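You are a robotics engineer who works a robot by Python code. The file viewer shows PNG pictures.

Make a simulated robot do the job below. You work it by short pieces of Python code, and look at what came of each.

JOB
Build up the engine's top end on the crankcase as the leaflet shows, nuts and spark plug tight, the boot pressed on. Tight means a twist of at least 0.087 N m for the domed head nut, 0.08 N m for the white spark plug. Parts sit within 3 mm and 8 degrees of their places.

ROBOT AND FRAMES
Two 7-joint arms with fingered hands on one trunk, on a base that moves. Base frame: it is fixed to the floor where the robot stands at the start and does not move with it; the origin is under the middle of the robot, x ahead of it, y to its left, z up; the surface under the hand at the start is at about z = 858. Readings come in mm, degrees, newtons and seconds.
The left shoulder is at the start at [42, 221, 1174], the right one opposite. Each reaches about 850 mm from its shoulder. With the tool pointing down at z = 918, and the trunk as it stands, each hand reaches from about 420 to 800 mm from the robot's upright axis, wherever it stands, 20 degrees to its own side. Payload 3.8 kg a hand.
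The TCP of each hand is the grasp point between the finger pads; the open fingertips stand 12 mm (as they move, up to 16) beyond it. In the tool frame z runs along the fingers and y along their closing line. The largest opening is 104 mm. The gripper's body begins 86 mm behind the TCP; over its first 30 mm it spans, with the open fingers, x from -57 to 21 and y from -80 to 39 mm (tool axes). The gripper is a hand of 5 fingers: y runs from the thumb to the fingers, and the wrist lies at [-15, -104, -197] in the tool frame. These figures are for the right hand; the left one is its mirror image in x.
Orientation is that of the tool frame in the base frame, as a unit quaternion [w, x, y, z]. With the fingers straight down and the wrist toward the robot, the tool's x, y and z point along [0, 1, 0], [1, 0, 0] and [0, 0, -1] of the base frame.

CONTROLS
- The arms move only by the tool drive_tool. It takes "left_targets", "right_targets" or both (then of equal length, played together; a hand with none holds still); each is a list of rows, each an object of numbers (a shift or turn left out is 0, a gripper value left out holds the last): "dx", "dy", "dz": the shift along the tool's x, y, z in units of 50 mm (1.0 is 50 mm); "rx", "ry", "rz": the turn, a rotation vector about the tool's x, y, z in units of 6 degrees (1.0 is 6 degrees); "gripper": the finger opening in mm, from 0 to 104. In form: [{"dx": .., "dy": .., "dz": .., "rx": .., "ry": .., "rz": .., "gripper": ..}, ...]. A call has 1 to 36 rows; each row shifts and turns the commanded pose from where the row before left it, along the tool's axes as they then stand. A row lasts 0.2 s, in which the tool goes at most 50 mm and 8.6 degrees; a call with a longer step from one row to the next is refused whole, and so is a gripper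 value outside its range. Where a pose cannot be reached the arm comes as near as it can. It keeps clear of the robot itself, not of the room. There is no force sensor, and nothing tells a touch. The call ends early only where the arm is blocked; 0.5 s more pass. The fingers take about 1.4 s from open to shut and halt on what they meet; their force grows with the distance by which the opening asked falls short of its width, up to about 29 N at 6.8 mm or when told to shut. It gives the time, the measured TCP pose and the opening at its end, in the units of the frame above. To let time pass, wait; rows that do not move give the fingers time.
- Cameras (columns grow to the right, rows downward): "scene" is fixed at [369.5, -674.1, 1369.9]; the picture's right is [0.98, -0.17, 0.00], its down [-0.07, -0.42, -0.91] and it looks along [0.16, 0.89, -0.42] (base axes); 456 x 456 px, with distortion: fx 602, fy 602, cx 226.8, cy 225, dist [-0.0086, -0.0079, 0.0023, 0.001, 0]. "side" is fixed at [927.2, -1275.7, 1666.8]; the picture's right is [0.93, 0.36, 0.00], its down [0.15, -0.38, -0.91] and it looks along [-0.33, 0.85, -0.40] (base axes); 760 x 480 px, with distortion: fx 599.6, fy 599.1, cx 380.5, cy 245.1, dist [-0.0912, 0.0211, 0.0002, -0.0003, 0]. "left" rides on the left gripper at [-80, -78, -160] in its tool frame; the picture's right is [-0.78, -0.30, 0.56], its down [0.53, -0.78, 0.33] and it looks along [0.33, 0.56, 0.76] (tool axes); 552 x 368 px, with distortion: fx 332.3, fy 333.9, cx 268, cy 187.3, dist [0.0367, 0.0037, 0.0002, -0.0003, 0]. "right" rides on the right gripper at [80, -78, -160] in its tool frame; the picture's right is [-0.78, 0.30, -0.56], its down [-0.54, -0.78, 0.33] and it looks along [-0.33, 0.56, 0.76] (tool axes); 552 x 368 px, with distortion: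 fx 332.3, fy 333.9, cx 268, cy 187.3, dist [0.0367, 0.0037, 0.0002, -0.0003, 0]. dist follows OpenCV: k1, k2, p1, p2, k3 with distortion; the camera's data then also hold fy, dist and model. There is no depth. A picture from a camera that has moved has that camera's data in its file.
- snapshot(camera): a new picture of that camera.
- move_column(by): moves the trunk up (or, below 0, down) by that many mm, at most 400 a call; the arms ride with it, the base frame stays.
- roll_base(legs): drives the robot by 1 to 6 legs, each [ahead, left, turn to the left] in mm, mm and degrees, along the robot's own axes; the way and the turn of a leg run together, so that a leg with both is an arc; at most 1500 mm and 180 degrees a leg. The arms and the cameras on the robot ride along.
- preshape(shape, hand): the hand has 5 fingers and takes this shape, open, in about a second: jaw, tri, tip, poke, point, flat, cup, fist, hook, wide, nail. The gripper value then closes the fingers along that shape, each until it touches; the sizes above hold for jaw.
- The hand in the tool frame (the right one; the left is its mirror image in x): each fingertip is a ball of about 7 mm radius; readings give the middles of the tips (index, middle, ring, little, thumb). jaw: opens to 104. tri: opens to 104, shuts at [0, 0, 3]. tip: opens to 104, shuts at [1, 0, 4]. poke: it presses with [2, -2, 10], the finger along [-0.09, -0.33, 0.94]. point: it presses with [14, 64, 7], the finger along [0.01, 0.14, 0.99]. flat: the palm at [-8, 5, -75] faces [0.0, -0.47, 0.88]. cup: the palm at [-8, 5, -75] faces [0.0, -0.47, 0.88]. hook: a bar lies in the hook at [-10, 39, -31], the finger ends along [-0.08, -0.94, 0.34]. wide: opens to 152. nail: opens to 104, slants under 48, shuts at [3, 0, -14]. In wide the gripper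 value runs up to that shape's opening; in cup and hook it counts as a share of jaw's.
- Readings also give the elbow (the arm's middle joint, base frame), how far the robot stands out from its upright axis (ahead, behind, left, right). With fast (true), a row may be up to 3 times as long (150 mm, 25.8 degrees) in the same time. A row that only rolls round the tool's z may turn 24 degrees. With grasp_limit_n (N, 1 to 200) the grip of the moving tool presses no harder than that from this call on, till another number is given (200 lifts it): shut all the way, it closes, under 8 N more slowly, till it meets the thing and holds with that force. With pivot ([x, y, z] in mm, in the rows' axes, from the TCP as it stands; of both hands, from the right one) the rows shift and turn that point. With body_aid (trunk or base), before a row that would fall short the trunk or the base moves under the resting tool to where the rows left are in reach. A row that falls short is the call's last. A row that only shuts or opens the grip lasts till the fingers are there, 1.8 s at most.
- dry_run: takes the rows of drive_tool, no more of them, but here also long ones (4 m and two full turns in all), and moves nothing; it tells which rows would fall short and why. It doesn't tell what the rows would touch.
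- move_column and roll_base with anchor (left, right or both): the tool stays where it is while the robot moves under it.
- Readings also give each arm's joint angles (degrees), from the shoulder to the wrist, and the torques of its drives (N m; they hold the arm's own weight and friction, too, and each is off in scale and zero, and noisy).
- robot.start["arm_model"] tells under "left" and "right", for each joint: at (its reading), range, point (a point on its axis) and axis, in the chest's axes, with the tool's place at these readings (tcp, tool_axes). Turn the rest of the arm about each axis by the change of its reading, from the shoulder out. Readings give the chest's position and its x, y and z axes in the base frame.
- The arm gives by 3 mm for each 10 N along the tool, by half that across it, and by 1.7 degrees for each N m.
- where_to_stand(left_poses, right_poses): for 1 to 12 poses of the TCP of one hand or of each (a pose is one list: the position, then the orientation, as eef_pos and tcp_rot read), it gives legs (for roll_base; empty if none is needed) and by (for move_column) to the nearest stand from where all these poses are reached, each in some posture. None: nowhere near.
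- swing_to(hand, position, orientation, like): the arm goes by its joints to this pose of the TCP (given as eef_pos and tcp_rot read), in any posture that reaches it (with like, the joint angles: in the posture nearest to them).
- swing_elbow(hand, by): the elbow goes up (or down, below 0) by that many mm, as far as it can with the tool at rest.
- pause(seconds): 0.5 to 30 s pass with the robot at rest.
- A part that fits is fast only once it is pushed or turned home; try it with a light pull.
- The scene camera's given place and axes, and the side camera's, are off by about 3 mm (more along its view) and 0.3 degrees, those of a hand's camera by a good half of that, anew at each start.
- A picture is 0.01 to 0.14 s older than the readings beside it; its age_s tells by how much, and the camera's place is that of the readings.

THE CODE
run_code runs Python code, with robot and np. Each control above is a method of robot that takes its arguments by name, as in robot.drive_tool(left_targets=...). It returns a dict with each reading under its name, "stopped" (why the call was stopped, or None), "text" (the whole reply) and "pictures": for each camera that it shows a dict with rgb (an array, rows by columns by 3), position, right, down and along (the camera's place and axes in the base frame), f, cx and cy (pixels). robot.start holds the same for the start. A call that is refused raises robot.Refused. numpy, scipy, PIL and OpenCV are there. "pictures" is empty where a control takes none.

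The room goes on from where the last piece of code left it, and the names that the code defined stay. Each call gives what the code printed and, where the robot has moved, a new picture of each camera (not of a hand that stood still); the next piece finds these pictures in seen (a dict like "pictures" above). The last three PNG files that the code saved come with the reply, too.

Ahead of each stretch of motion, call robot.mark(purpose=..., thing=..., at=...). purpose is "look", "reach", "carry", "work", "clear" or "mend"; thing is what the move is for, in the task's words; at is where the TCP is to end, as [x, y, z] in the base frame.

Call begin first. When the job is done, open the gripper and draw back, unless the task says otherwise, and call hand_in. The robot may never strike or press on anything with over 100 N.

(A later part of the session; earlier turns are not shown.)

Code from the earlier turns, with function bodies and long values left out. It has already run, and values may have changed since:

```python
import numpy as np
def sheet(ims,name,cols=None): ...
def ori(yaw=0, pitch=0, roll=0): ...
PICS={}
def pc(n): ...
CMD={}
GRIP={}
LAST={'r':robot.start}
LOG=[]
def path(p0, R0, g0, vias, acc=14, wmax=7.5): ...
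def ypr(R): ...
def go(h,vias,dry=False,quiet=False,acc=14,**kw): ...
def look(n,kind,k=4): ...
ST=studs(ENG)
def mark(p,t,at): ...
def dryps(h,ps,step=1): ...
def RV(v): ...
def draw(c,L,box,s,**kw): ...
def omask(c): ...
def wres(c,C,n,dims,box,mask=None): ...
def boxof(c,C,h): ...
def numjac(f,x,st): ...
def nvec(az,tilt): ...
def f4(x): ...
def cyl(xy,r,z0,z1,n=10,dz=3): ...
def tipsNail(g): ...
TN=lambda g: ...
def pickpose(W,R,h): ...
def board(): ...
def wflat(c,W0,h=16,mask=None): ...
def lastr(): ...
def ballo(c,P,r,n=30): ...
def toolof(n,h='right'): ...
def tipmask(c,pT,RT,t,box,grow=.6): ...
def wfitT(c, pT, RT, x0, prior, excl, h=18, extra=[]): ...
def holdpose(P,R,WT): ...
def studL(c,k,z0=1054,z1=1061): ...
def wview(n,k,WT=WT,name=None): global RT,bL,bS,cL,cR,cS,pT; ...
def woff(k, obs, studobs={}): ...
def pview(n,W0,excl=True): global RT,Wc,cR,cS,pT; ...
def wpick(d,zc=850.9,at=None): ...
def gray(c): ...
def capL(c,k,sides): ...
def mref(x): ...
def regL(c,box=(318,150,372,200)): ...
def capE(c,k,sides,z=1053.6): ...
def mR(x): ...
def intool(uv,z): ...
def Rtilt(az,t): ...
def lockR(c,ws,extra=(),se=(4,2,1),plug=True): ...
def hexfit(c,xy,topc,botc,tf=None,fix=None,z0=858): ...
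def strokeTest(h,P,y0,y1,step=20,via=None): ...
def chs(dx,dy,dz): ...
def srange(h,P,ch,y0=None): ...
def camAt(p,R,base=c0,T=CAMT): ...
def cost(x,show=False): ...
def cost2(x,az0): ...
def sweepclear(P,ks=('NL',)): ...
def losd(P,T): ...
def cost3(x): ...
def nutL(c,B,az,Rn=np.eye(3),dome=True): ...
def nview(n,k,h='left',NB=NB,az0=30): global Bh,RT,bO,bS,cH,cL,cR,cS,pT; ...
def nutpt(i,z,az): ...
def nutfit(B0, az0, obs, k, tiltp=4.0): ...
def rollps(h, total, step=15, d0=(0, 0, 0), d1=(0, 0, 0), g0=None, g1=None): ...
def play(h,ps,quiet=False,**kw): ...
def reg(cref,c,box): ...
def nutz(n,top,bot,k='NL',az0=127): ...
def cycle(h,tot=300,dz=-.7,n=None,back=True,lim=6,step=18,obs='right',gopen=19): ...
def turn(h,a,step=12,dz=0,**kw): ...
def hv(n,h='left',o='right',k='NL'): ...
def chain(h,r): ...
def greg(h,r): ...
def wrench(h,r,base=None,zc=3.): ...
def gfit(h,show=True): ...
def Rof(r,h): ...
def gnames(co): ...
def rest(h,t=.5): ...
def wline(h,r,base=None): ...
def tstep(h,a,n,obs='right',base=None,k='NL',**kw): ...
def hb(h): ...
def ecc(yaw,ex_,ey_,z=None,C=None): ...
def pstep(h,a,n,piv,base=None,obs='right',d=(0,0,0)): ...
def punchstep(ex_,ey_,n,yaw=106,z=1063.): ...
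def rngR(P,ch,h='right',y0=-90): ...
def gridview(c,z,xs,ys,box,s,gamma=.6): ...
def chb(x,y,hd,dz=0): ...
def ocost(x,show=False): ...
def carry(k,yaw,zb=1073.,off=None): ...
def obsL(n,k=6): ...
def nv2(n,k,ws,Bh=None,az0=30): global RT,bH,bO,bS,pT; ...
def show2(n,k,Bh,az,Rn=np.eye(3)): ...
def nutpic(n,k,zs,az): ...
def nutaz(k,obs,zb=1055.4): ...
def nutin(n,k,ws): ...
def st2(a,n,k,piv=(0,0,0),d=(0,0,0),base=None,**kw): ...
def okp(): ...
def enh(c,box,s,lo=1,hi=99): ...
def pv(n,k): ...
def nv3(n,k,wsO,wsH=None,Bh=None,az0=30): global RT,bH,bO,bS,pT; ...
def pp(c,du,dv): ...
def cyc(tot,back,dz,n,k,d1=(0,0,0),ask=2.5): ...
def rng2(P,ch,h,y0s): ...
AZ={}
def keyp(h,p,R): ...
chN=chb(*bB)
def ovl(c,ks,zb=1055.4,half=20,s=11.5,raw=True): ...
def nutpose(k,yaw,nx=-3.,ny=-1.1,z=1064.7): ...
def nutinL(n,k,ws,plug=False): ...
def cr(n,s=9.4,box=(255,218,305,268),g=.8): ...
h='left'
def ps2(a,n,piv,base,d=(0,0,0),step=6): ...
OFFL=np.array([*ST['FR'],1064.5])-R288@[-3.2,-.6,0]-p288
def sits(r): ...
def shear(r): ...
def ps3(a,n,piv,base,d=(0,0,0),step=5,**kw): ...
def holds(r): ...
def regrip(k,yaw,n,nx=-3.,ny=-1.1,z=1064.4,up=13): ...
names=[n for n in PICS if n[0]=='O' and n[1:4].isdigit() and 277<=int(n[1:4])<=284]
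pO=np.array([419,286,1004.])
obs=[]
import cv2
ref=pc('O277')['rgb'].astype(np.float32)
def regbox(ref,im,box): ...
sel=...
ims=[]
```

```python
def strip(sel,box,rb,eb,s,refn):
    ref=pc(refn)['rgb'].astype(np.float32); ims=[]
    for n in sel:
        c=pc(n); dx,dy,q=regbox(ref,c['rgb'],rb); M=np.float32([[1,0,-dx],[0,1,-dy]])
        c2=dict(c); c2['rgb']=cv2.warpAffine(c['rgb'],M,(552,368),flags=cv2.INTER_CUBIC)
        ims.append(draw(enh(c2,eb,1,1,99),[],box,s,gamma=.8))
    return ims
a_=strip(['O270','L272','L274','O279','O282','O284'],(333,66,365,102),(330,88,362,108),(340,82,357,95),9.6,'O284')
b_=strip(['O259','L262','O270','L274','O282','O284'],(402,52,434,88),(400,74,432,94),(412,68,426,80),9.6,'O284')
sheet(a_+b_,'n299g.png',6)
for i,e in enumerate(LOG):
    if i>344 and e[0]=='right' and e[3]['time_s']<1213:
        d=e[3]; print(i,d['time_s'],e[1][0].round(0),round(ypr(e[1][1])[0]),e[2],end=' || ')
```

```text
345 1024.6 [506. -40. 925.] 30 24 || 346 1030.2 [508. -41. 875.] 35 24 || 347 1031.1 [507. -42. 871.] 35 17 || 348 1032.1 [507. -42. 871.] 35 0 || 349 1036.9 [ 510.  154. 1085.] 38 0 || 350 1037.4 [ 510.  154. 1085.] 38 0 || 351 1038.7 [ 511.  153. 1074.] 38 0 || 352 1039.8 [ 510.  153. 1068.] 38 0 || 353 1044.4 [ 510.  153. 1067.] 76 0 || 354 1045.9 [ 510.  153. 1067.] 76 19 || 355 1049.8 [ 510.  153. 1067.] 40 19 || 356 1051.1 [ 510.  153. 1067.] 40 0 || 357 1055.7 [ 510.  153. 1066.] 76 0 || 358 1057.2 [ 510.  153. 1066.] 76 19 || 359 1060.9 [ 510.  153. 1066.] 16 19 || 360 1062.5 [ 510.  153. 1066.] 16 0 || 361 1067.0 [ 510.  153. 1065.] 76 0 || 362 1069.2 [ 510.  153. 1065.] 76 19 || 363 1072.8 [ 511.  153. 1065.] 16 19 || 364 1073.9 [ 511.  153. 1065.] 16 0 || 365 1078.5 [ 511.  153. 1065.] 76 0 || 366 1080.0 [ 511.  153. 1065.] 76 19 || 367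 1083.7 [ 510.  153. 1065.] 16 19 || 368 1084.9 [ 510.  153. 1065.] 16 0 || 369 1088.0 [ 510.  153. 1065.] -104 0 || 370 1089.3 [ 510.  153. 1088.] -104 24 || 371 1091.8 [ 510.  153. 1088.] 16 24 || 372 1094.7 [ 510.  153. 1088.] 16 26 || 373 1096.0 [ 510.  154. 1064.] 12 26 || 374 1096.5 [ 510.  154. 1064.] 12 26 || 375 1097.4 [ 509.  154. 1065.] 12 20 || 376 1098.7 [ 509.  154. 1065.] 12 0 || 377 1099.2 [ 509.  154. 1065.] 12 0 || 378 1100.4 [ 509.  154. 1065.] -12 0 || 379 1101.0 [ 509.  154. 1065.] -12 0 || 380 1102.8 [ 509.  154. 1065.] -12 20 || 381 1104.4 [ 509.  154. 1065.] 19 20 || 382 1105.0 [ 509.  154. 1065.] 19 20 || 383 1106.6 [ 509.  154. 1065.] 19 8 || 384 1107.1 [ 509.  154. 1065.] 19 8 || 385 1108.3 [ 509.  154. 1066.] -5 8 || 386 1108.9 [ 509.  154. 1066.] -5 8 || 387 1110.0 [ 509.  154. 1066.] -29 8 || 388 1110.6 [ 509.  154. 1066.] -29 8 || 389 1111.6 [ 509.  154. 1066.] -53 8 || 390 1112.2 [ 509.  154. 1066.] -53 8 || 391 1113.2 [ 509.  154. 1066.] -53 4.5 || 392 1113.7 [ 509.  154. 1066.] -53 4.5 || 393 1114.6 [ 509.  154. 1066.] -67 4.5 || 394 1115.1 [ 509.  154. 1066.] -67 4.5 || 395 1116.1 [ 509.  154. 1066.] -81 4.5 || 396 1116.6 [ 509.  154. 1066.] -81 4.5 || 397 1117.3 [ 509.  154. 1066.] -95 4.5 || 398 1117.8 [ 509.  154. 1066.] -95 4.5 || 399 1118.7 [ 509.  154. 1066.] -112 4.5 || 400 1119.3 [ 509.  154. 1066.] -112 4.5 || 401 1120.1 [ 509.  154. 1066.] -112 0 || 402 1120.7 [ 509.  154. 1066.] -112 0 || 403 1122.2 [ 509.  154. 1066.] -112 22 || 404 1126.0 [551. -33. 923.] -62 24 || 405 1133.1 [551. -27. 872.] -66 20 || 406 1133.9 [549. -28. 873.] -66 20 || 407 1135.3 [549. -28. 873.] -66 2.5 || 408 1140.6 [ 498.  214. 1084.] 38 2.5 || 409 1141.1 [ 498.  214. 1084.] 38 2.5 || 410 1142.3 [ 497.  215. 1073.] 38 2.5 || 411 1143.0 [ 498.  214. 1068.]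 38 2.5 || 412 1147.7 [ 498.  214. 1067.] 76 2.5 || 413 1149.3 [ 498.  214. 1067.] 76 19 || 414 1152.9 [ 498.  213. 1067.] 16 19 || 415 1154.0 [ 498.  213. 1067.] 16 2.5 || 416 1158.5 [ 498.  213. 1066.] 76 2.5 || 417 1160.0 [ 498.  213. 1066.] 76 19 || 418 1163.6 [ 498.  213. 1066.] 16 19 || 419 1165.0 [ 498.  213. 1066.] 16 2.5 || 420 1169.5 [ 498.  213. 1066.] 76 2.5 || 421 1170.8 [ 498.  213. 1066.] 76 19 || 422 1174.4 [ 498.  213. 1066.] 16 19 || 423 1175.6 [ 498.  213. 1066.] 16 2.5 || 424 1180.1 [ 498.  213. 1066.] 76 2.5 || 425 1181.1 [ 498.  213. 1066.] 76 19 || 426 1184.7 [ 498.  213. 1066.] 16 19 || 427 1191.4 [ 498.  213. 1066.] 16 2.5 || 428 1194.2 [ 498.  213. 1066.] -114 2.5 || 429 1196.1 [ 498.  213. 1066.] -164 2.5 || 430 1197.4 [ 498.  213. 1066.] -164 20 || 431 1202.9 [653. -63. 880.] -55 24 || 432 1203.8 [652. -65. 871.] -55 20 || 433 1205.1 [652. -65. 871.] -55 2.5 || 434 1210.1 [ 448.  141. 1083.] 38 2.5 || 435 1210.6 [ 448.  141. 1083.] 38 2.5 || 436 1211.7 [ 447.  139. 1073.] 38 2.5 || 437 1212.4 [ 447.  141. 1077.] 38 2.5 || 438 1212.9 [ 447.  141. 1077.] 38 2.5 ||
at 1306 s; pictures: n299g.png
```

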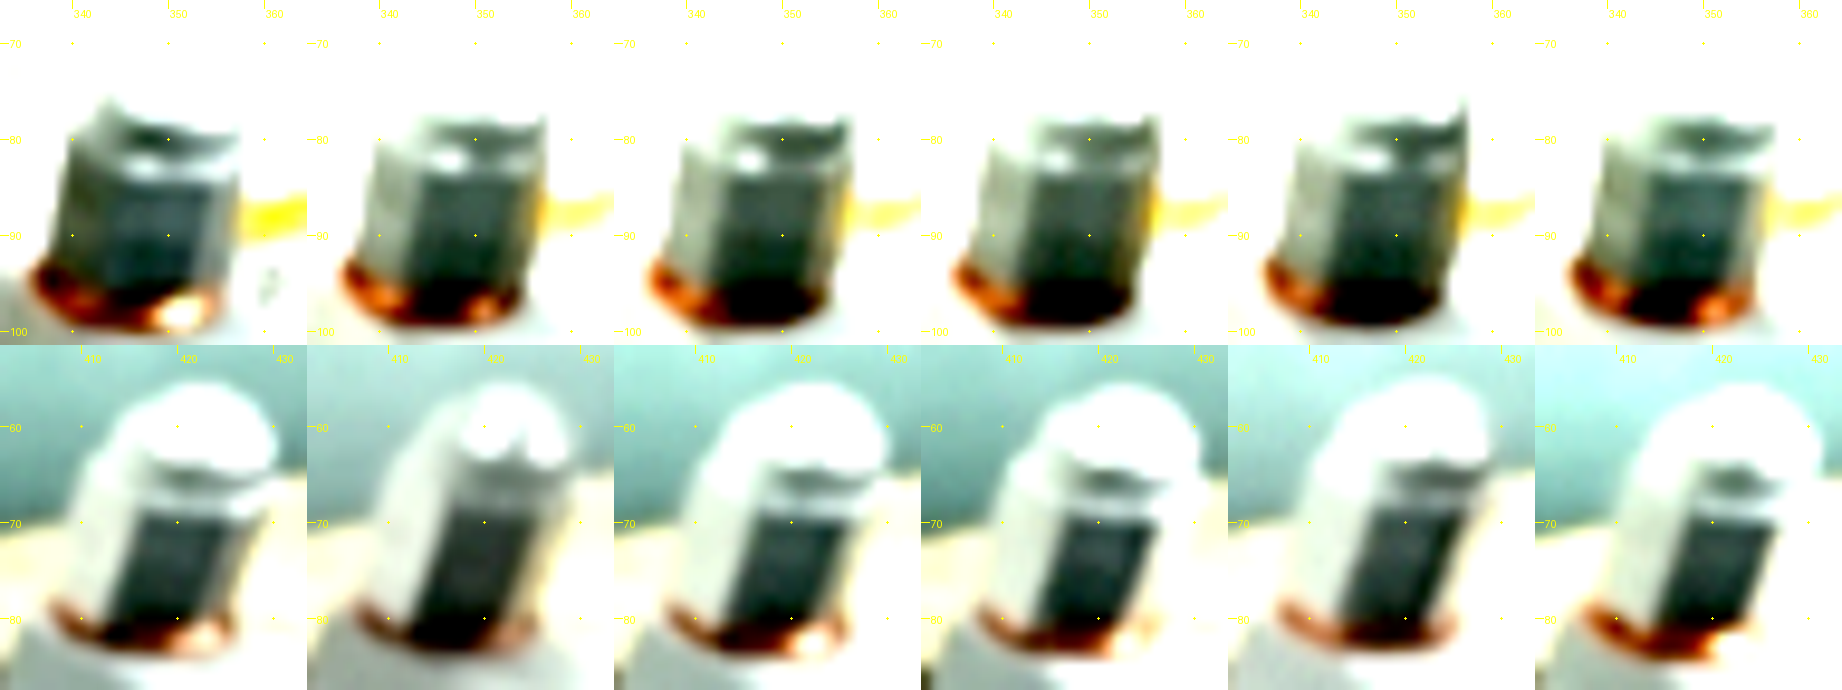

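```python
last=None
for i,e in enumerate(LOG):
    d=e[3]; hh=e[0]
    if d.get(hh+'_shape')=='nail':
        key=(hh,e[2],round(d[hh+'_gripper_width']))
        if key!=last: t=d[hh+'_fingertips']; print(i,hh,d['time_s'],e[1][0].round(0),'ask',e[2],'w',d[hh+'_gripper_width'],t[0],t[1],t[4])
        last=key
print(robot.start['text'][:3000] if 'text' in robot.start else robot.start.keys())
```

```text
82 right 215.4 [547.  65. 890.] ask 20 w 19.7 [2.6, 17.6, -13.3] [-9.0, -3.9, -46.5] [2.0, -18.2, -16.0]
86 right 233.0 [551.  63. 851.] ask 0 w 10.9 [4.4, 10.9, -14.0] [-9.0, -3.9, -46.5] [1.9, -13.3, -14.8]
87 right 236.2 [551.  63. 875.] ask 0 w 5.2 [3.7, 7.9, -13.0] [-8.3, -3.2, -56.7] [3.2, -12.2, -16.8]
91 right 277.6 [ 513.  165. 1011.] ask 18 w 19.1 [3.2, 15.7, -13.7] [-7.9, -3.8, -47.9] [3.4, -17.2, -14.6]
98 left 303.7 [575. 364. 890.] ask 28 w 29.6 [-1.4, 20.8, -13.7] [8.5, -4.4, -48.5] [-2.7, -23.2, -15.3]
101 left 307.6 [577. 364. 857.] ask 0 w 11.8 [-4.3, 13.5, -13.6] [9.5, -3.8, -52.8] [-3.1, -14.2, -15.5]
102 left 308.9 [577. 364. 871.] ask 0 w 11.4 [-3.6, 11.9, -14.0] [8.4, -3.4, -57.6] [-3.1, -15.2, -14.9]
103 left 311.8 [ 562.  343. 1079.] ask 0 w 0.2 [-4.5, 2.5, -14.1] [8.4, -3.9, -52.8] [-1.4, -7.4, -16.7]
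104 left 315.6 [549. 362. 873.] ask 96 w 93.4 [0.0, 54.4, 4.5] [9.0, -3.0, -46.6] [0.8, -55.6, 2.6]
107 left 318.6 [547. 363. 867.] ask 70 w 80.6 [0.0, 46.1, 3.9] [9.3, -3.0, -53.9] [0.4, -50.2, 3.0]
108 left 323.2 [547. 363. 878.] ask 70 w 80.5 [0.0, 46.1, 3.9] [9.1, -2.6, -58.2] [0.4, -50.2, 3.0]
109 left 327.7 [ 474.  178. 1075.] ask 70 w 70.7 [0.2, 42.4, 2.5] [9.2, -3.3, -46.7] [1.7, -42.9, 2.0]
110 left 330.7 [526. 362. 879.] ask 96 w 93.6 [-0.5, 50.4, 4.7] [9.2, -3.3, -46.7] [-0.4, -55.8, 2.2]
111 left 332.0 [524. 362. 865.] ask 96 w 91.4 [0.0, 56.1, 3.0] [9.2, -3.3, -46.7] [0.3, -56.8, 2.3]
112 left 333.0 [524. 362. 865.] ask 74 w 80.7 [0.7, 47.7, 4.3] [9.0, -2.8, -49.5] [0.2, -50.8, 1.4]
113 left 335.5 [524. 362. 879.] ask 74 w 81.8 [-1.0, 47.8, 4.3] [8.4, -3.3, -55.0] [-1.3, -49.3, 2.9]
114 left 338.2 [527. 358. 905.] ask 74 w 83.9 [0.9, 46.7, 3.4] [8.4, -3.3, -55.0] [-1.3, -49.3, 2.9]
115 left 342.1 [523. 348. 975.] ask 74 w 84.9 [-0.5, 47.0, 4.0] [8.4, -3.3, -55.0] [-1.3, -49.3, 2.9]
117 left 345.8 [ 474.  179. 1064.] ask 74 w 79.9 [0.3, 43.0, 4.3] [9.4, -3.9, -47.7] [0.2, -45.0, 4.4]
118 left 347.3 [ 480.  215. 1102.] ask 60 w 60.4 [0.3, 36.6, -4.4] [8.9, -4.2, -46.7] [-1.2, -37.5, -5.3]
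125 left 371.1 [605. 234. 913.] ask 104 w 91.0 [-0.2, 58.4, 2.5] [8.1, -4.9, -47.2] [0.4, -59.0, 1.4]
127 left 377.9 [613. 238. 883.] ask 70 w 87.9 [0.4, 48.5, 3.8] [9.8, -3.0, -51.8] [-0.6, -51.0, 2.9]
130 left 387.5 [612. 238. 921.] ask 70 w 87.4 [0.4, 48.5, 3.8] [8.6, -2.2, -58.8] [0.3, -49.3, 2.4]
132 left 392.7 [577. 233. 921.] ask 70 w 85.7 [-0.8, 50.2, 4.2] [9.5, -3.2, -49.4] [0.4, -50.5, 3.8]
134 left 397.8 [607. 237. 920.] ask 104 w 103.3 [0.4, 58.1, 3.4] [9.3, -3.3, -47.0] [0.1, -58.7, 2.3]
186 right 669.3 [600.  41. 865.] ask 24 w 24.4 [3.4, 19.2, -14.3] [-9.1, -3.9, -47.0] [2.9, -19.5, -15.1]
188 right 679.1 [599.  39. 851.] ask 24 w 24.6 [3.4, 19.2, -14.3] [-9.1, -3.9, -47.0] [2.9, -19.5, -15.1]
189 right 680.1 [599.  39. 851.] ask 0 w 15.1 [4.4, 13.1, -13.6] [-9.1, -3.9, -47.0] [3.5, -15.1, -15.1]
190 right 683.8 [599.  39. 875.] ask 0 w 7.1 [3.7, 9.8, -12.2] [-9.0, -3.2, -56.8] [2.7, -13.0, -15.1]
191 right 694.3 [ 502.  214. 1064.] ask 0 w 6.4 [2.6, 8.2, -13.2] [-7.8, -4.1, -53.5] [3.1, -13.6, -14.0]
194 right 708.5 [ 502.  214. 1053.] ask 24 w 24.1 [3.4, 19.4, -13.8] [-8.0, -4.0, -47.7] [2.7, -21.1, -15.4]
197 right 722.6 [621.  71. 851.] ask 0 w 13.1 [4.6, 11.1, -14.7] [-8.3, -4.1, -46.6] [2.6, -15.7, -15.9]
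198 right 724.5 [621.  71. 875.] ask 0 w 6.4 [4.2, 8.3, -12.8] [-8.2, -2.6, -55.6] [3.0, -14.2, -15.6]
200 right 739.4 [ 441.  202. 1052.] ask 0 w 6.9 [4.6, 9.3, -13.7] [-8.1, -4.4, -52.3] [3.0, -13.8, -14.8]
201 right 743.2 [ 441.  202. 1052.] ask 24 w 23.4 [2.9, 19.9, -12.5] [-8.7, -4.3, -46.5] [2.9, -19.8, -15.2]
203 right 756.0 [ 663. -108.  851.] ask 24 w 23.8 [3.8, 19.0, -13.9] [-7.6, -4.5, -47.1] [2.9, -19.8, -15.2]
204 right 757.1 [ 663. -108.  851.] ask 0 w 8.8 [4.2, 9.4, -13.5] [-7.6, -4.5, -47.1] [2.6, -12.4, -15.1]
205 right 758.9 [ 663. -108.  875.] ask 0 w 0.0 [4.9, 4.0, -13.7] [-8.1, -2.7, -55.6] [3.1, -8.2, -14.6]
206 right 762.3 [659. -94. 857.] ask 24 w 24.7 [1.6, 18.7, -13.7] [-9.5, -3.7, -47.2] [3.2, -19.9, -15.6]
208 right 771.5 [658. -95. 851.] ask 0 w 8.2 [4.1, 9.3, -14.4] [-9.2, -3.4, -49.5] [1.9, -14.7, -15.3]
209 right 773.4 [658. -95. 875.] ask 0 w 7.1 [3.2, 9.6, -12.1] [-8.9, -2.8, -56.5] [3.0, -12.5, -15.9]
211 right 787.7 [ 511.  152. 1053.] ask 0 w 6.2 [3.1, 10.1, -11.9] [-8.9, -2.8, -56.5] [2.4, -13.4, -15.0]
212 right 791.6 [ 511.  152. 1053.] ask 24 w 23.5 [3.4, 19.4, -13.6] [-9.8, -3.3, -48.0] [2.0, -18.9, -15.5]
216 right 815.4 [490. -81. 860.] ask 0 w 6.1 [4.3, 9.3, -13.1] [-9.3, -4.0, -53.1] [2.8, -14.1, -14.7]
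219 right 832.6 [ 452.  142. 1054.] ask 0 w 6.6 [3.4, 8.8, -13.8] [-8.6, -3.1, -57.1] [2.2, -13.2, -14.7]
221 right 839.0 [ 452.  143. 1052.] ask 24 w 22.8 [3.9, 19.2, -13.0] [-9.4, -2.1, -47.5] [1.8, -19.8, -15.2]
time_s: 0.0
left_eef_pos: [462.0, 287.1, 1176.1]
left_tcp_rot: [-0.001, 0.707, 0.707, 0.0]
left_gripper_width: 103.7
left_shape: jaw
left_fingertips: [[-5.4, 58.1, 3.3], [11.0, 58.4, 3.8], [27.8, 60.5, 0.6], [43.2, 56.9, -19.5], [-0.2, -58.9, 2.1]]
left_joint angles: [68.5, 52.1, -16.3, 115.4, 62.8, -115.2, 33.1]
left_joint torques: [11.23, 3.16, 4.3, 0.76, -0.31, 0.61, -0.01]
left_elbow: [219.7, 447.6, 1113.9]
right_eef_pos: [481.0, -161.1, 1271.8]
right_tcp_rot: [-0.001, 0.707, 0.707, -0.001]
right_gripper_width: 103.6
right_shape: jaw
right_fingertips: [[6.1, 57.8, 2.8], [-11.3, 58.6, 3.4], [-27.8, 59.0, -0.3], [-43.0, 56.6, -19.1], [-0.5, -58.7, 1.0]]
right_joint angles: [109.2, 40.3, -53.3, 99.3, -106.0, 112.3, -130.1]
right_joint torques: [11.66, -2.37, 4.12, -1.54, -0.5, -0.54, -0.1]
right_elbow: [271.5, -393.1, 1245.8]
trunk travel left (down, up): [-250.0, 206.0]
robot x, y, heading: [-1.4, 1.1, 0.0]
stands out: [557.0, 321.0, 526.0, 471.0]
chest position: [2.9, -0.2, 1177.8]
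chest axes: [[0.9936, 0.0, -0.113], [0.0, 1.0, 0.0], [0.113, 0.0, 0.9936]]
at 1306 s; pictures: none, as the robot has not moved
```

```python
print([n for n in PICS if n[1:4].isdigit() and int(n[1:4]) in (259,260,261,262,263,270,271,272,273) ])
ims=[]
for n,k,azs in [('H259','FR',(23,35)),('H270','FL',(43,47)),('R279','FL',(43,47)),('L286','FL',(47,52))]:
    c=pc(n); M=np.array([*ST[k],1062.]); bx=tuple(boxof(c,M,17))
    ims.append(draw(enh(c,tuple(int(v) for v in boxof(c,M,9)),1,1,99),[],bx,13,gamma=.8))
sheet(ims,'n299h.png',4)
```

```text
['R259', 'O259', 'R260', 'R261', 'R262', 'S262', 'L262', 'R263', 'S263', 'L263', 'R270', 'O270', 'R271', 'R272', 'S272', 'L272', 'R273', 'S273', 'L273']
Traceback (most recent call last):
  File "code552", line 4, in <module>
    c=pc(n); M=np.array([*ST[k],1062.]); bx=tuple(boxof(c,M,17))
KeyError: 'H259'
at 1306 s; pictures: none, as the robot has not moved
```

```python
ims=[]
for n,k in [('R259','FR'),('R262','FR'),('R270','FR'),('H284','FR'),('R270','FL'),('R272','FL'),('R279','FL'),('L286','FL')]:
    c=pc(n); M=np.array([*ST[k],1062.]); bx=tuple(boxof(c,M,17))
    try: ims.append(draw(enh(c,tuple(int(v) for v in boxof(c,M,9)),1,1,99),[],bx,13,gamma=.8))
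    except Exception as e: print(n,k,bx); ims.append(draw(c,[],(0,0,34,34),13))
sheet(ims,'n299h.png',4)
```

```text
R259 FR (np.int64(631), np.int64(0), np.int64(552), np.int64(-1589))
R270 FR (np.int64(187), np.int64(0), np.int64(221), np.int64(-530))
R270 FL (np.int64(312), np.int64(0), np.int64(346), np.int64(-365))
at 1306 s; pictures: n299h.png
```

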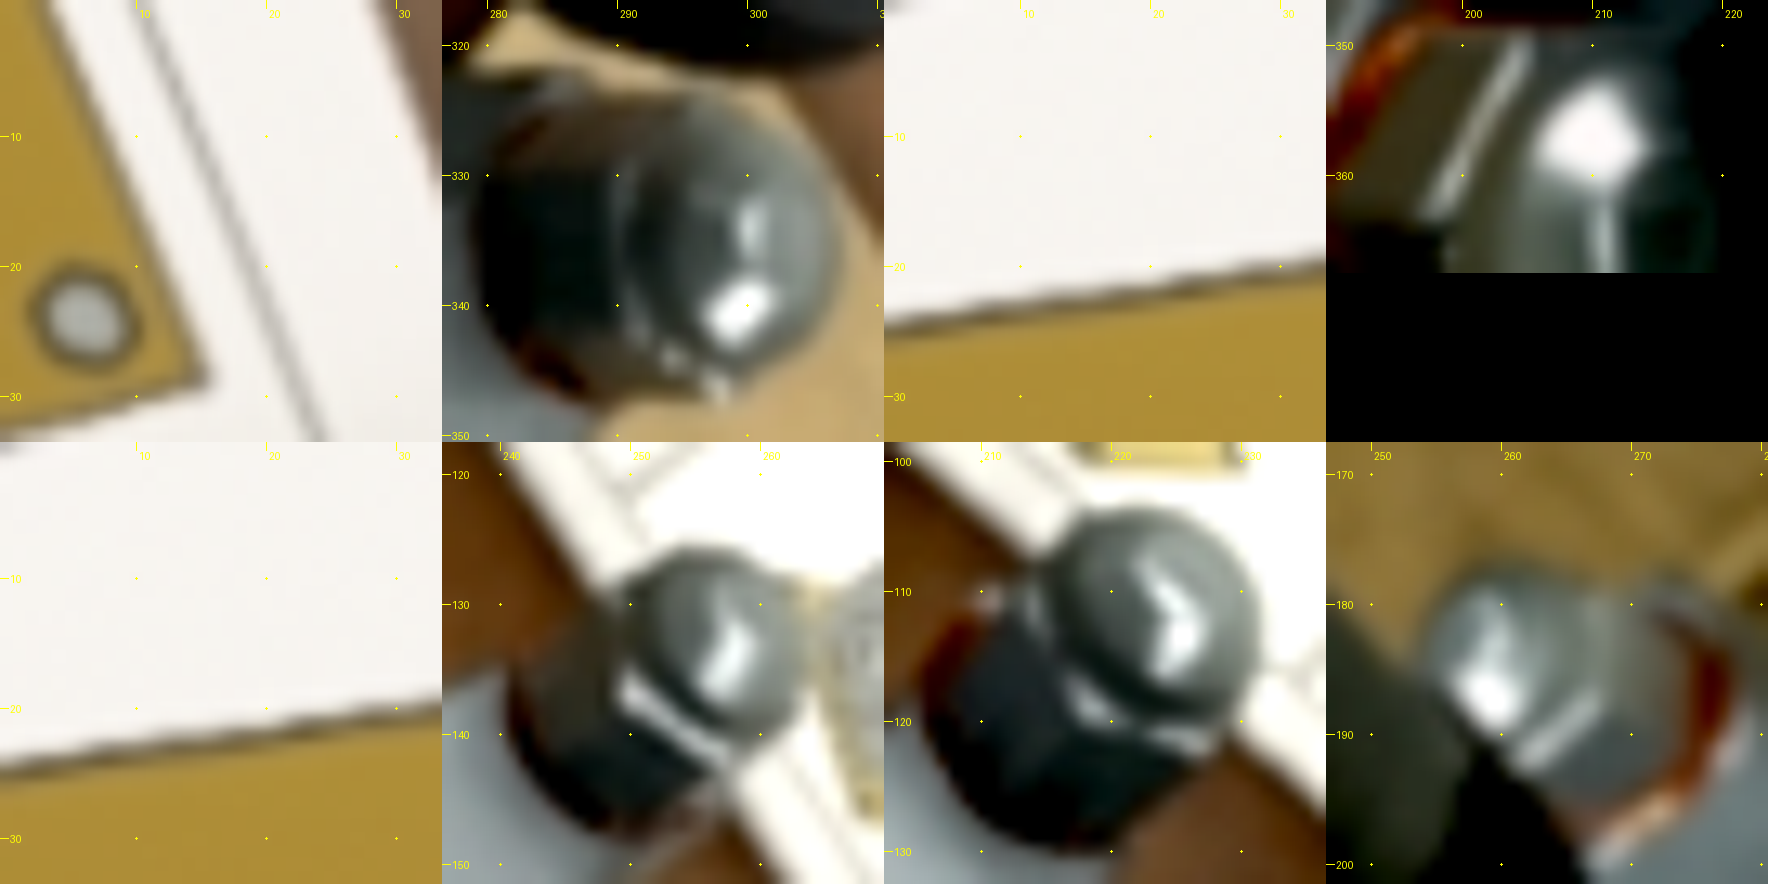

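```python
print('FR 1141',end=' '); nutaz('FR',[(pc('R262'),[(290,329.8),(291,342),(299,347.5)])])
print('FR 1265',end=' '); nutaz('FR',[(pc('H284'),[(197.5,363.5),(205,349)])])
print('FL 1210',end=' '); nutaz('FL',[(pc('R272'),[(249.2,136.5),(258,142.8),(249.5,128.5)])])
print('FL 1225',end=' '); nutaz('FL',[(pc('R279'),[(213.5,110),(217.7,119.3),(227.5,122)])])
print('FL 1276',end=' '); nutaz('FL',[(pc('L286'),[(260.8,192.8),(267.8,187.3),(267.5,179)])])
print('NL 1225',end=' '); nutaz('NL',[(pc('R279'),[(158.5,183),(165,192.5),(178.5,191.5)])])
print('NL 1295',end=' '); nutaz('NL',[(pc('L294a'),[(186.7,342.5),(188.5,354),(183,363)])])
print('NL 1306',end=' '); nutaz('NL',[(pc('L299b'),[(177.3,329.5),(177.5,341),(171,349)])])
print('NL 1013',end=' '); nutaz('NL',[(pc('H232'),[(285.2,237),(284.5,248.5),(274.2,253.5)])])
print('NL 1020',end=' '); nutaz('NL',[(pc('O233d'),[(62.5,78.5),(76,76.7),(82,70)])])
print('FR 1306',end=' '); cur=look('L299z','left',8)
sheet([cr('L299z',box=(258,238,308,288))],'n299i.png',1)
```

```text
FR 1141 flat normal 33.2 shift [0.7 0.5] res [-0.1 -0.1 -0.1  0.1  0.1 -0. ]
FR 1265 flat normal 36.2 shift [ 0.7 -1.5] res [-0.5  0.3  0.4 -0.2]
FL 1210 flat normal 35.1 shift [0.9 0.5] res [ 0.8  0.2 -0.7 -0.2 -0.2 -0.1]
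FL 1225 flat normal 40.0 shift [ 0.4 -1. ] res [-0.4 -0.3  0.2  0.   0.2  0.4]
FL 1276 flat normal 42.7 shift [-1.3  0.5] res [ 0.   0.3 -0.2 -0.   0.3 -0.3]
NL 1225 flat normal 53.9 shift [ 0.3 -1.5] res [-1.1 -0.7  0.9  0.3  0.1  0.5]
NL 1295 flat normal 7.9 shift [ 1.8 -0.3] res [ 0.1 -0.8  0.1 -0.2 -0.5  1. ]
NL 1306 flat normal 7.8 shift [1.  1.1] res [ 0.1 -0.4  0.   0.1 -0.2  0.2]
NL 1013 flat normal 44.0 shift [ 0.4 -0.8] res [ 0.5 -0.5 -0.6  0.1  0.1  0.5]
NL 1020 flat normal 48.6 shift [0.9 2.4] res [-0.1  0.1 -0.1 -0.4  0.1  0.1]
FR 1306
at 1306 s; pictures: n299i.png
```

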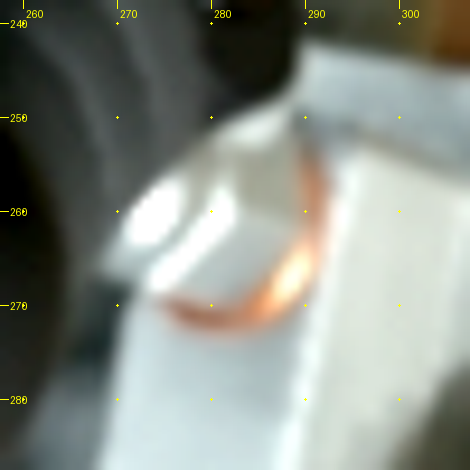

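```python
az=nutaz('FR',[(pc('L299z'),[(282,259.5),(273.3,268.3)])])
from scipy.ndimage import map_coordinates, gaussian_filter1d
def thumbx(n):
    g=pc(n)['rgb'].astype(float).mean(2); us=np.arange(272,297,.1); E=[]
    for v in range(264,273):
        y=np.log(map_coordinates(g,[np.full_like(us,v),us],order=3).clip(1)+12); d=gaussian_filter1d(y,6,order=1); E.append(us[d.argmax()])
    return np.median(E),np.std(E)
D=[('H231a',-1),('H231b',-1),('H231c',-2),('H231d',-2.9),('H231e',-1.8),('H231f',-1.8),('L292a',1),('L292b',1.8),('L293a',.1),('L294a',4.6),('L298a',-.9),('L299a',-3)]
U=[thumbx(n) for n,_ in D]; print([(n,x,round(u[0],1),round(u[1],1)) for (n,x),u in zip(D,U)])
TXP=np.polyfit([u[0] for u in U],[x for _,x in D],1); print(TXP,np.round([np.polyval(TXP,u[0]) for u in U],1))
for k,y0 in(('FR',-65),('FL',-65),('NR',110),('NL',110)): print(k,rngR([*ST[k],1063],chN,'left',0)[0][0],rngR([*ST[k],1063],chN,'left',0)[1][0])
print(LAST['r'].get("left joints allow a turn about the tool's z of"))
```

```text
flat normal 2.5 shift [0.1 2.3] res [-0.1  0.1  0.1 -0.3]
[('H231a', -1, np.float64(288.0), np.float64(2.0)), ('H231b', -1, np.float64(287.7), np.float64(0.3)), ('H231c', -2, np.float64(288.1), np.float64(0.3)), ('H231d', -2.9, np.float64(290.7), np.float64(0.4)), ('H231e', -1.8, np.float64(289.2), np.float64(0.3)), ('H231f', -1.8, np.float64(288.8), np.float64(0.2)), ('L292a', 1, np.float64(285.2), np.float64(2.1)), ('L292b', 1.8, np.float64(283.5), np.float64(2.0)), ('L293a', 0.1, np.float64(286.9), np.float64(3.8)), ('L294a', 4.6, np.float64(279.6), np.float64(4.3)), ('L298a', -0.9, np.float64(287.8), np.float64(0.4)), ('L299a', -3, np.float64(290.5), np.float64(0.3))]
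[ -0.69 197.63] [-1.2 -0.9 -1.2 -3.  -2.  -1.7  0.8  2.  -0.4  4.6 -1.  -2.9]
FR 130 -170
FL 140 -200
NR 120 -220
NL 130 -220
None
at 1306 s; pictures: none, as the robot has not moved
```

```python
AZ['FR']=2.5
p0,R0=CMD[h]; p,R=nutpose('FR',-63.5,-2.2,-1.0,1064.3); mark('mend','domed head nut',p+OFFL)
vias=[dict(p=p0+[0,0,15],v=8),dict(p=(p0+p)/2+[0,0,15],R=ori(-8,0),g=24,v=8),dict(p=p+[0,0,12],R=R,v=8)]
ps=path(*CMD[h],GRIP[h],vias); print(len(ps),dryps(h,ps)[:80], [q[2] for q in ps])
r=go(h,vias,quiet=True); wline(h,r); print(np.array(r['left_eef_pos'])-CMD[h][0],r['left_joint angles'])
look('L300',h,8)
sheet([cr('L300',box=(262,222,312,272)),cr('L296',box=(262,222,312,272))]+ovl(pc('L300'),['FR'],raw=False),'n300.png',3)
```

```text
17 every row is in reach
left fingertips at the last pose, as now bent (base frame) [0, 24, 24, 24, 24, 24, 24, 24, 24, 24, 24, 24, 24, 24, 24, 24, 24]
1310.4 yaw -63 w 23.6 F [-0.1 -0.1  0. ] Mxy [0. 0.] twist -0.024 [-0.2, 18.9, 3.7] [8.0, -4.0, -47.5] [-0.1, -19.5, 3.3] z 1075.6
[-0.25  3.91 -0.5 ] [98.0, 32.6, -98.2, 94.5, 105.2, -48.8, -17.5]
at 1310 s; pictures: scene, right, left, side, n300.png
```

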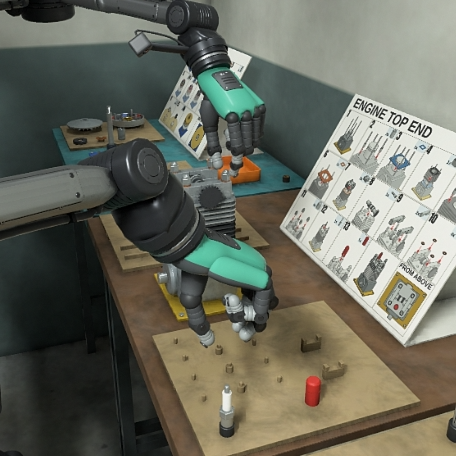

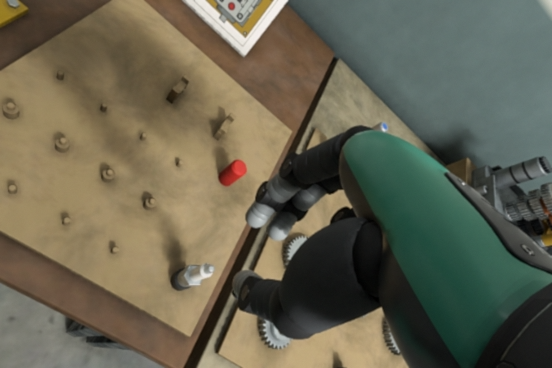

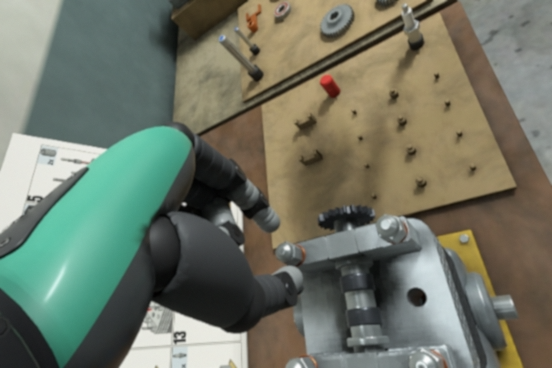

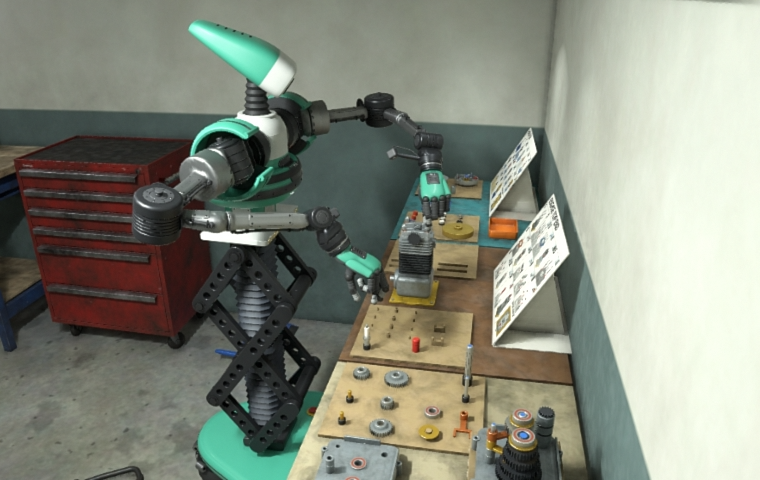

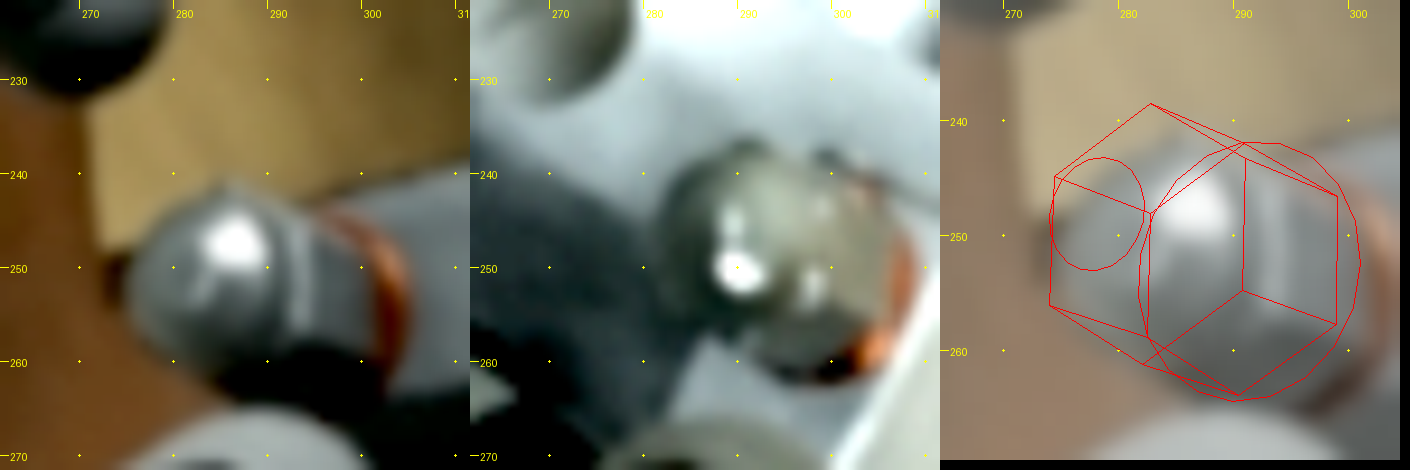

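```python
def pxoff(du,dv,s=1.69):
    return np.linalg.solve([[-.79,-.32],[.47,-.88]],[du/s,dv/s])
p1=p+R@[1.8,-1.6,0]; mark('reach','domed head nut',p1+OFFL)
r=go(h,[dict(p=p1+[0,0,5],v=7),dict(p=p1,v=4)],quiet=True)
r=rest(h); dB=wline(h,r); print(np.array(r['left_eef_pos'])-CMD[h][0])
look('L301',h,6)
sheet([cr('L301'),cr('L291'),cr('H230')],'n301.png',3)
```

```text
1312.0 yaw -63 w 23.6 F [-0.1 -0.1  0. ] Mxy [-0.  0.] twist -0.007 [-0.2, 18.9, 3.7] [8.0, -4.0, -47.5] [-0.1, -19.5, 3.3] z 1063.2
[ 2.25  3.57 -0.9 ]
at 1312 s; pictures: scene, left, side, n301.png
```

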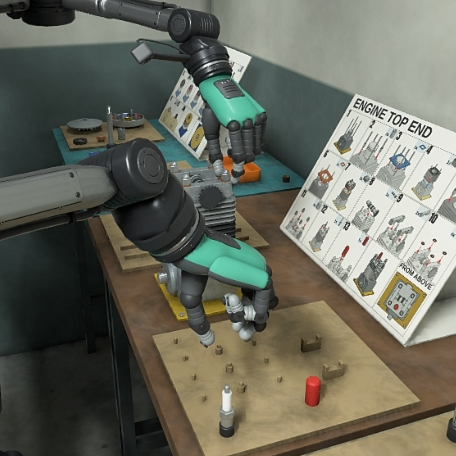

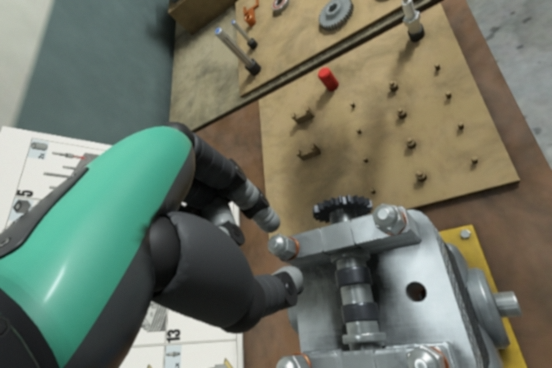

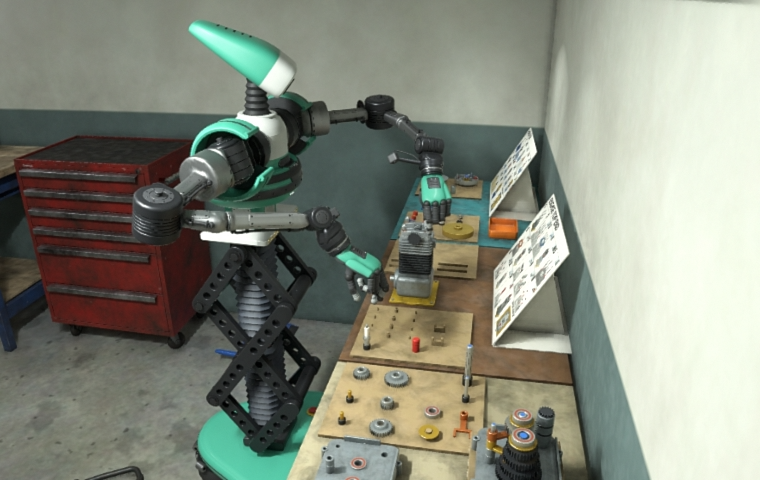

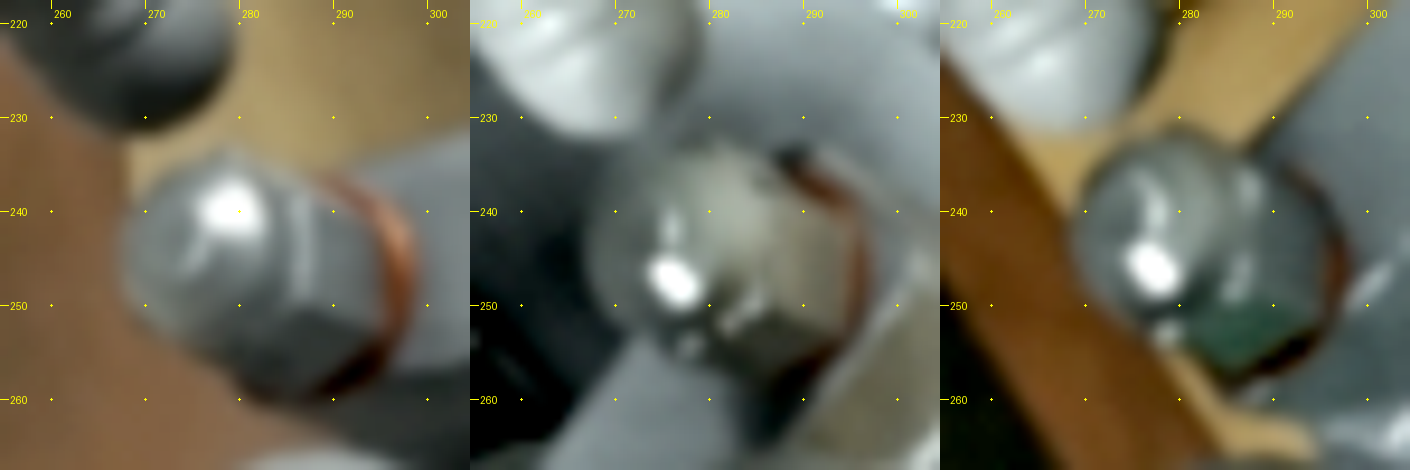

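```python
TS={}
def tx(n): return np.polyval(TXP,thumbx(n)[0])
def sense(r,n):
    look(n,h,3); x,sd,d=wrench(h,r,TS['base']); Rt=Rof(r,h); F=Rt.T@x[:3]; t=r[h+'_fingertips']; xt=tx(n)
    TS.update(F=F,xt=xt,t=t,tw=-x[5],w=r[h+'_gripper_width']); TS['ims'].append(n)
    print('%s t%.1f yaw %d u %.1f | xt %.1f F %s tw %.3f w %.1f i %s th %s'%(n,r['time_s'],round(ypr(CMD[h][1])[0]),TS['u'],xt,F.round(1),-x[5],TS['w'],t[0],t[4]))
    TS['ok']=holds(r) and abs(xt)<5; return TS['ok']
def pinch(n,base,nut=(-2.4,-.8),d=(0,0,0),lim=27):
    p,R=CMD[h]; p1=p+R@np.array(d,float)
    r=play(h,([(p1,R,GRIP[h])] if np.any(d) else [])+[(p1,R,0)],quiet=True,grasp_limit_n=lim)
    TS.update(base=base,u=0.,C=p1+R@[*nut,0],ims=[],a=0.); return sense(r,n)
def tw(n,a,du,dy=0.,**kw):
    p,R=CMD[h]; c=TS['C']; m=max(2,int(np.ceil(abs(a)/6))); ps=[]
    for i in range(m):
        f=(i+1)/m; Rz=RV([0,0,-a*f]); R2=Rz@R; ps.append((c+Rz@(p-c)+R2@[-du*f,dy*f,0],R2,GRIP[h]))
    r=play(h,ps,quiet=True,**kw); TS['u']+=du; TS['a']+=a; return sense(r,n)
def auto(pref,N,xref=-.3,amax=999):
    for j in range(N):
        if not TS['ok'] or TS['a']>=amax: break
        e=TS['xt']-xref; a=float(np.clip(6+4*e,0,14)); du=float(np.clip(.7-.5*e,-.3,1.6)); dy=float(np.clip(-.3*(TS['F'][1]-.5),-.8,.8))
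        tw('%s%s'%(pref,'abcdefghijklmnop'[j]),a,du,dy)
def show(n,k=8): sheet([cr(q) for q in TS['ims'][-k:]],'n%s.png'%n,4)
mark('work','domed head nut',CMD[h][0]+OFFL)
if pinch('L302',dB,d=(0,-1.2,0)): auto('L302',2)
show(302)
```

```text
L302 t1313.5 yaw -64 u 0.0 | xt -2.2 F [-0.   0.1  1.5] tw 0.038 w 8.9 i [-0.9, 7.6, 3.2] th [-1.0, -5.7, 1.1]
L302a t1314.8 yaw -64 u 1.6 | xt -2.9 F [-0.4  1.   1.4] tw 0.002 w 6.6 i [-0.9, 7.6, 3.2] th [-2.5, -6.5, 0.8]
L302b t1315.7 yaw -64 u 3.2 | xt -3.0 F [-1.   0.4  0.4] tw -0.040 w 6.9 i [-0.9, 7.6, 3.2] th [-2.5, -6.5, 0.8]
at 1316 s; pictures: scene, left, side, n302.png
```

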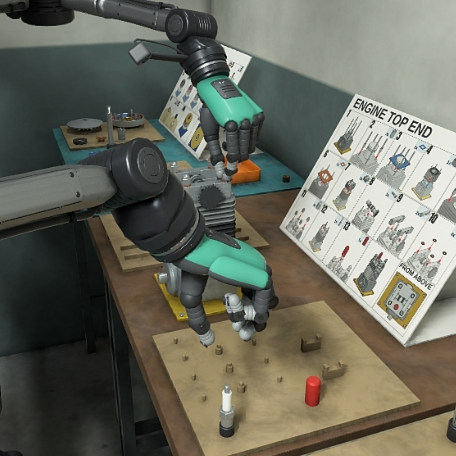

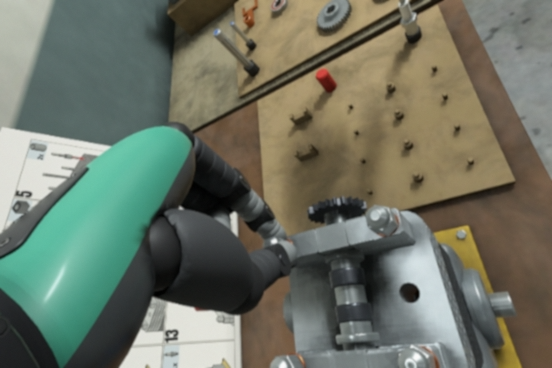

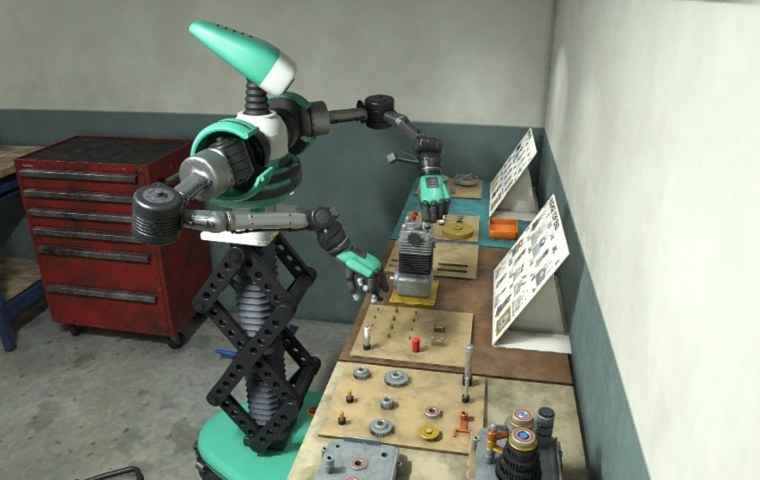

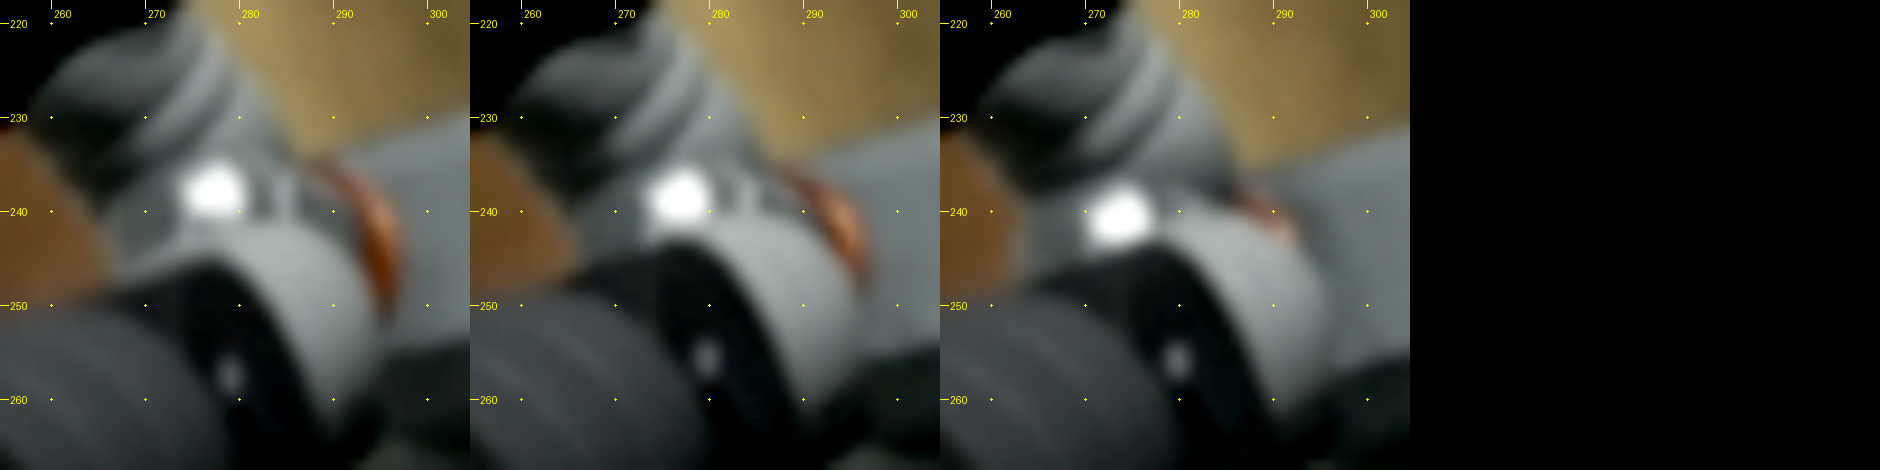

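```python
tw('L303a',0,-3.6)
if TS['ok']: tw('L303b',6,0)
show(303,4)
```

```text
L303a t1316.4 yaw -64 u -0.4 | xt -3.6 F [ 2.3  0.6 -0. ] tw -0.022 w 6.7 i [-0.6, 7.1, 2.5] th [-4.1, -5.8, 0.6]
L303b t1317.3 yaw -70 u -0.4 | xt -4.7 F [-0.   2.6  1.2] tw -0.027 w 6.2 i [-0.6, 7.1, 2.5] th [-6.0, -6.0, 1.1]
at 1317 s; pictures: scene, left, side, n303.png
```

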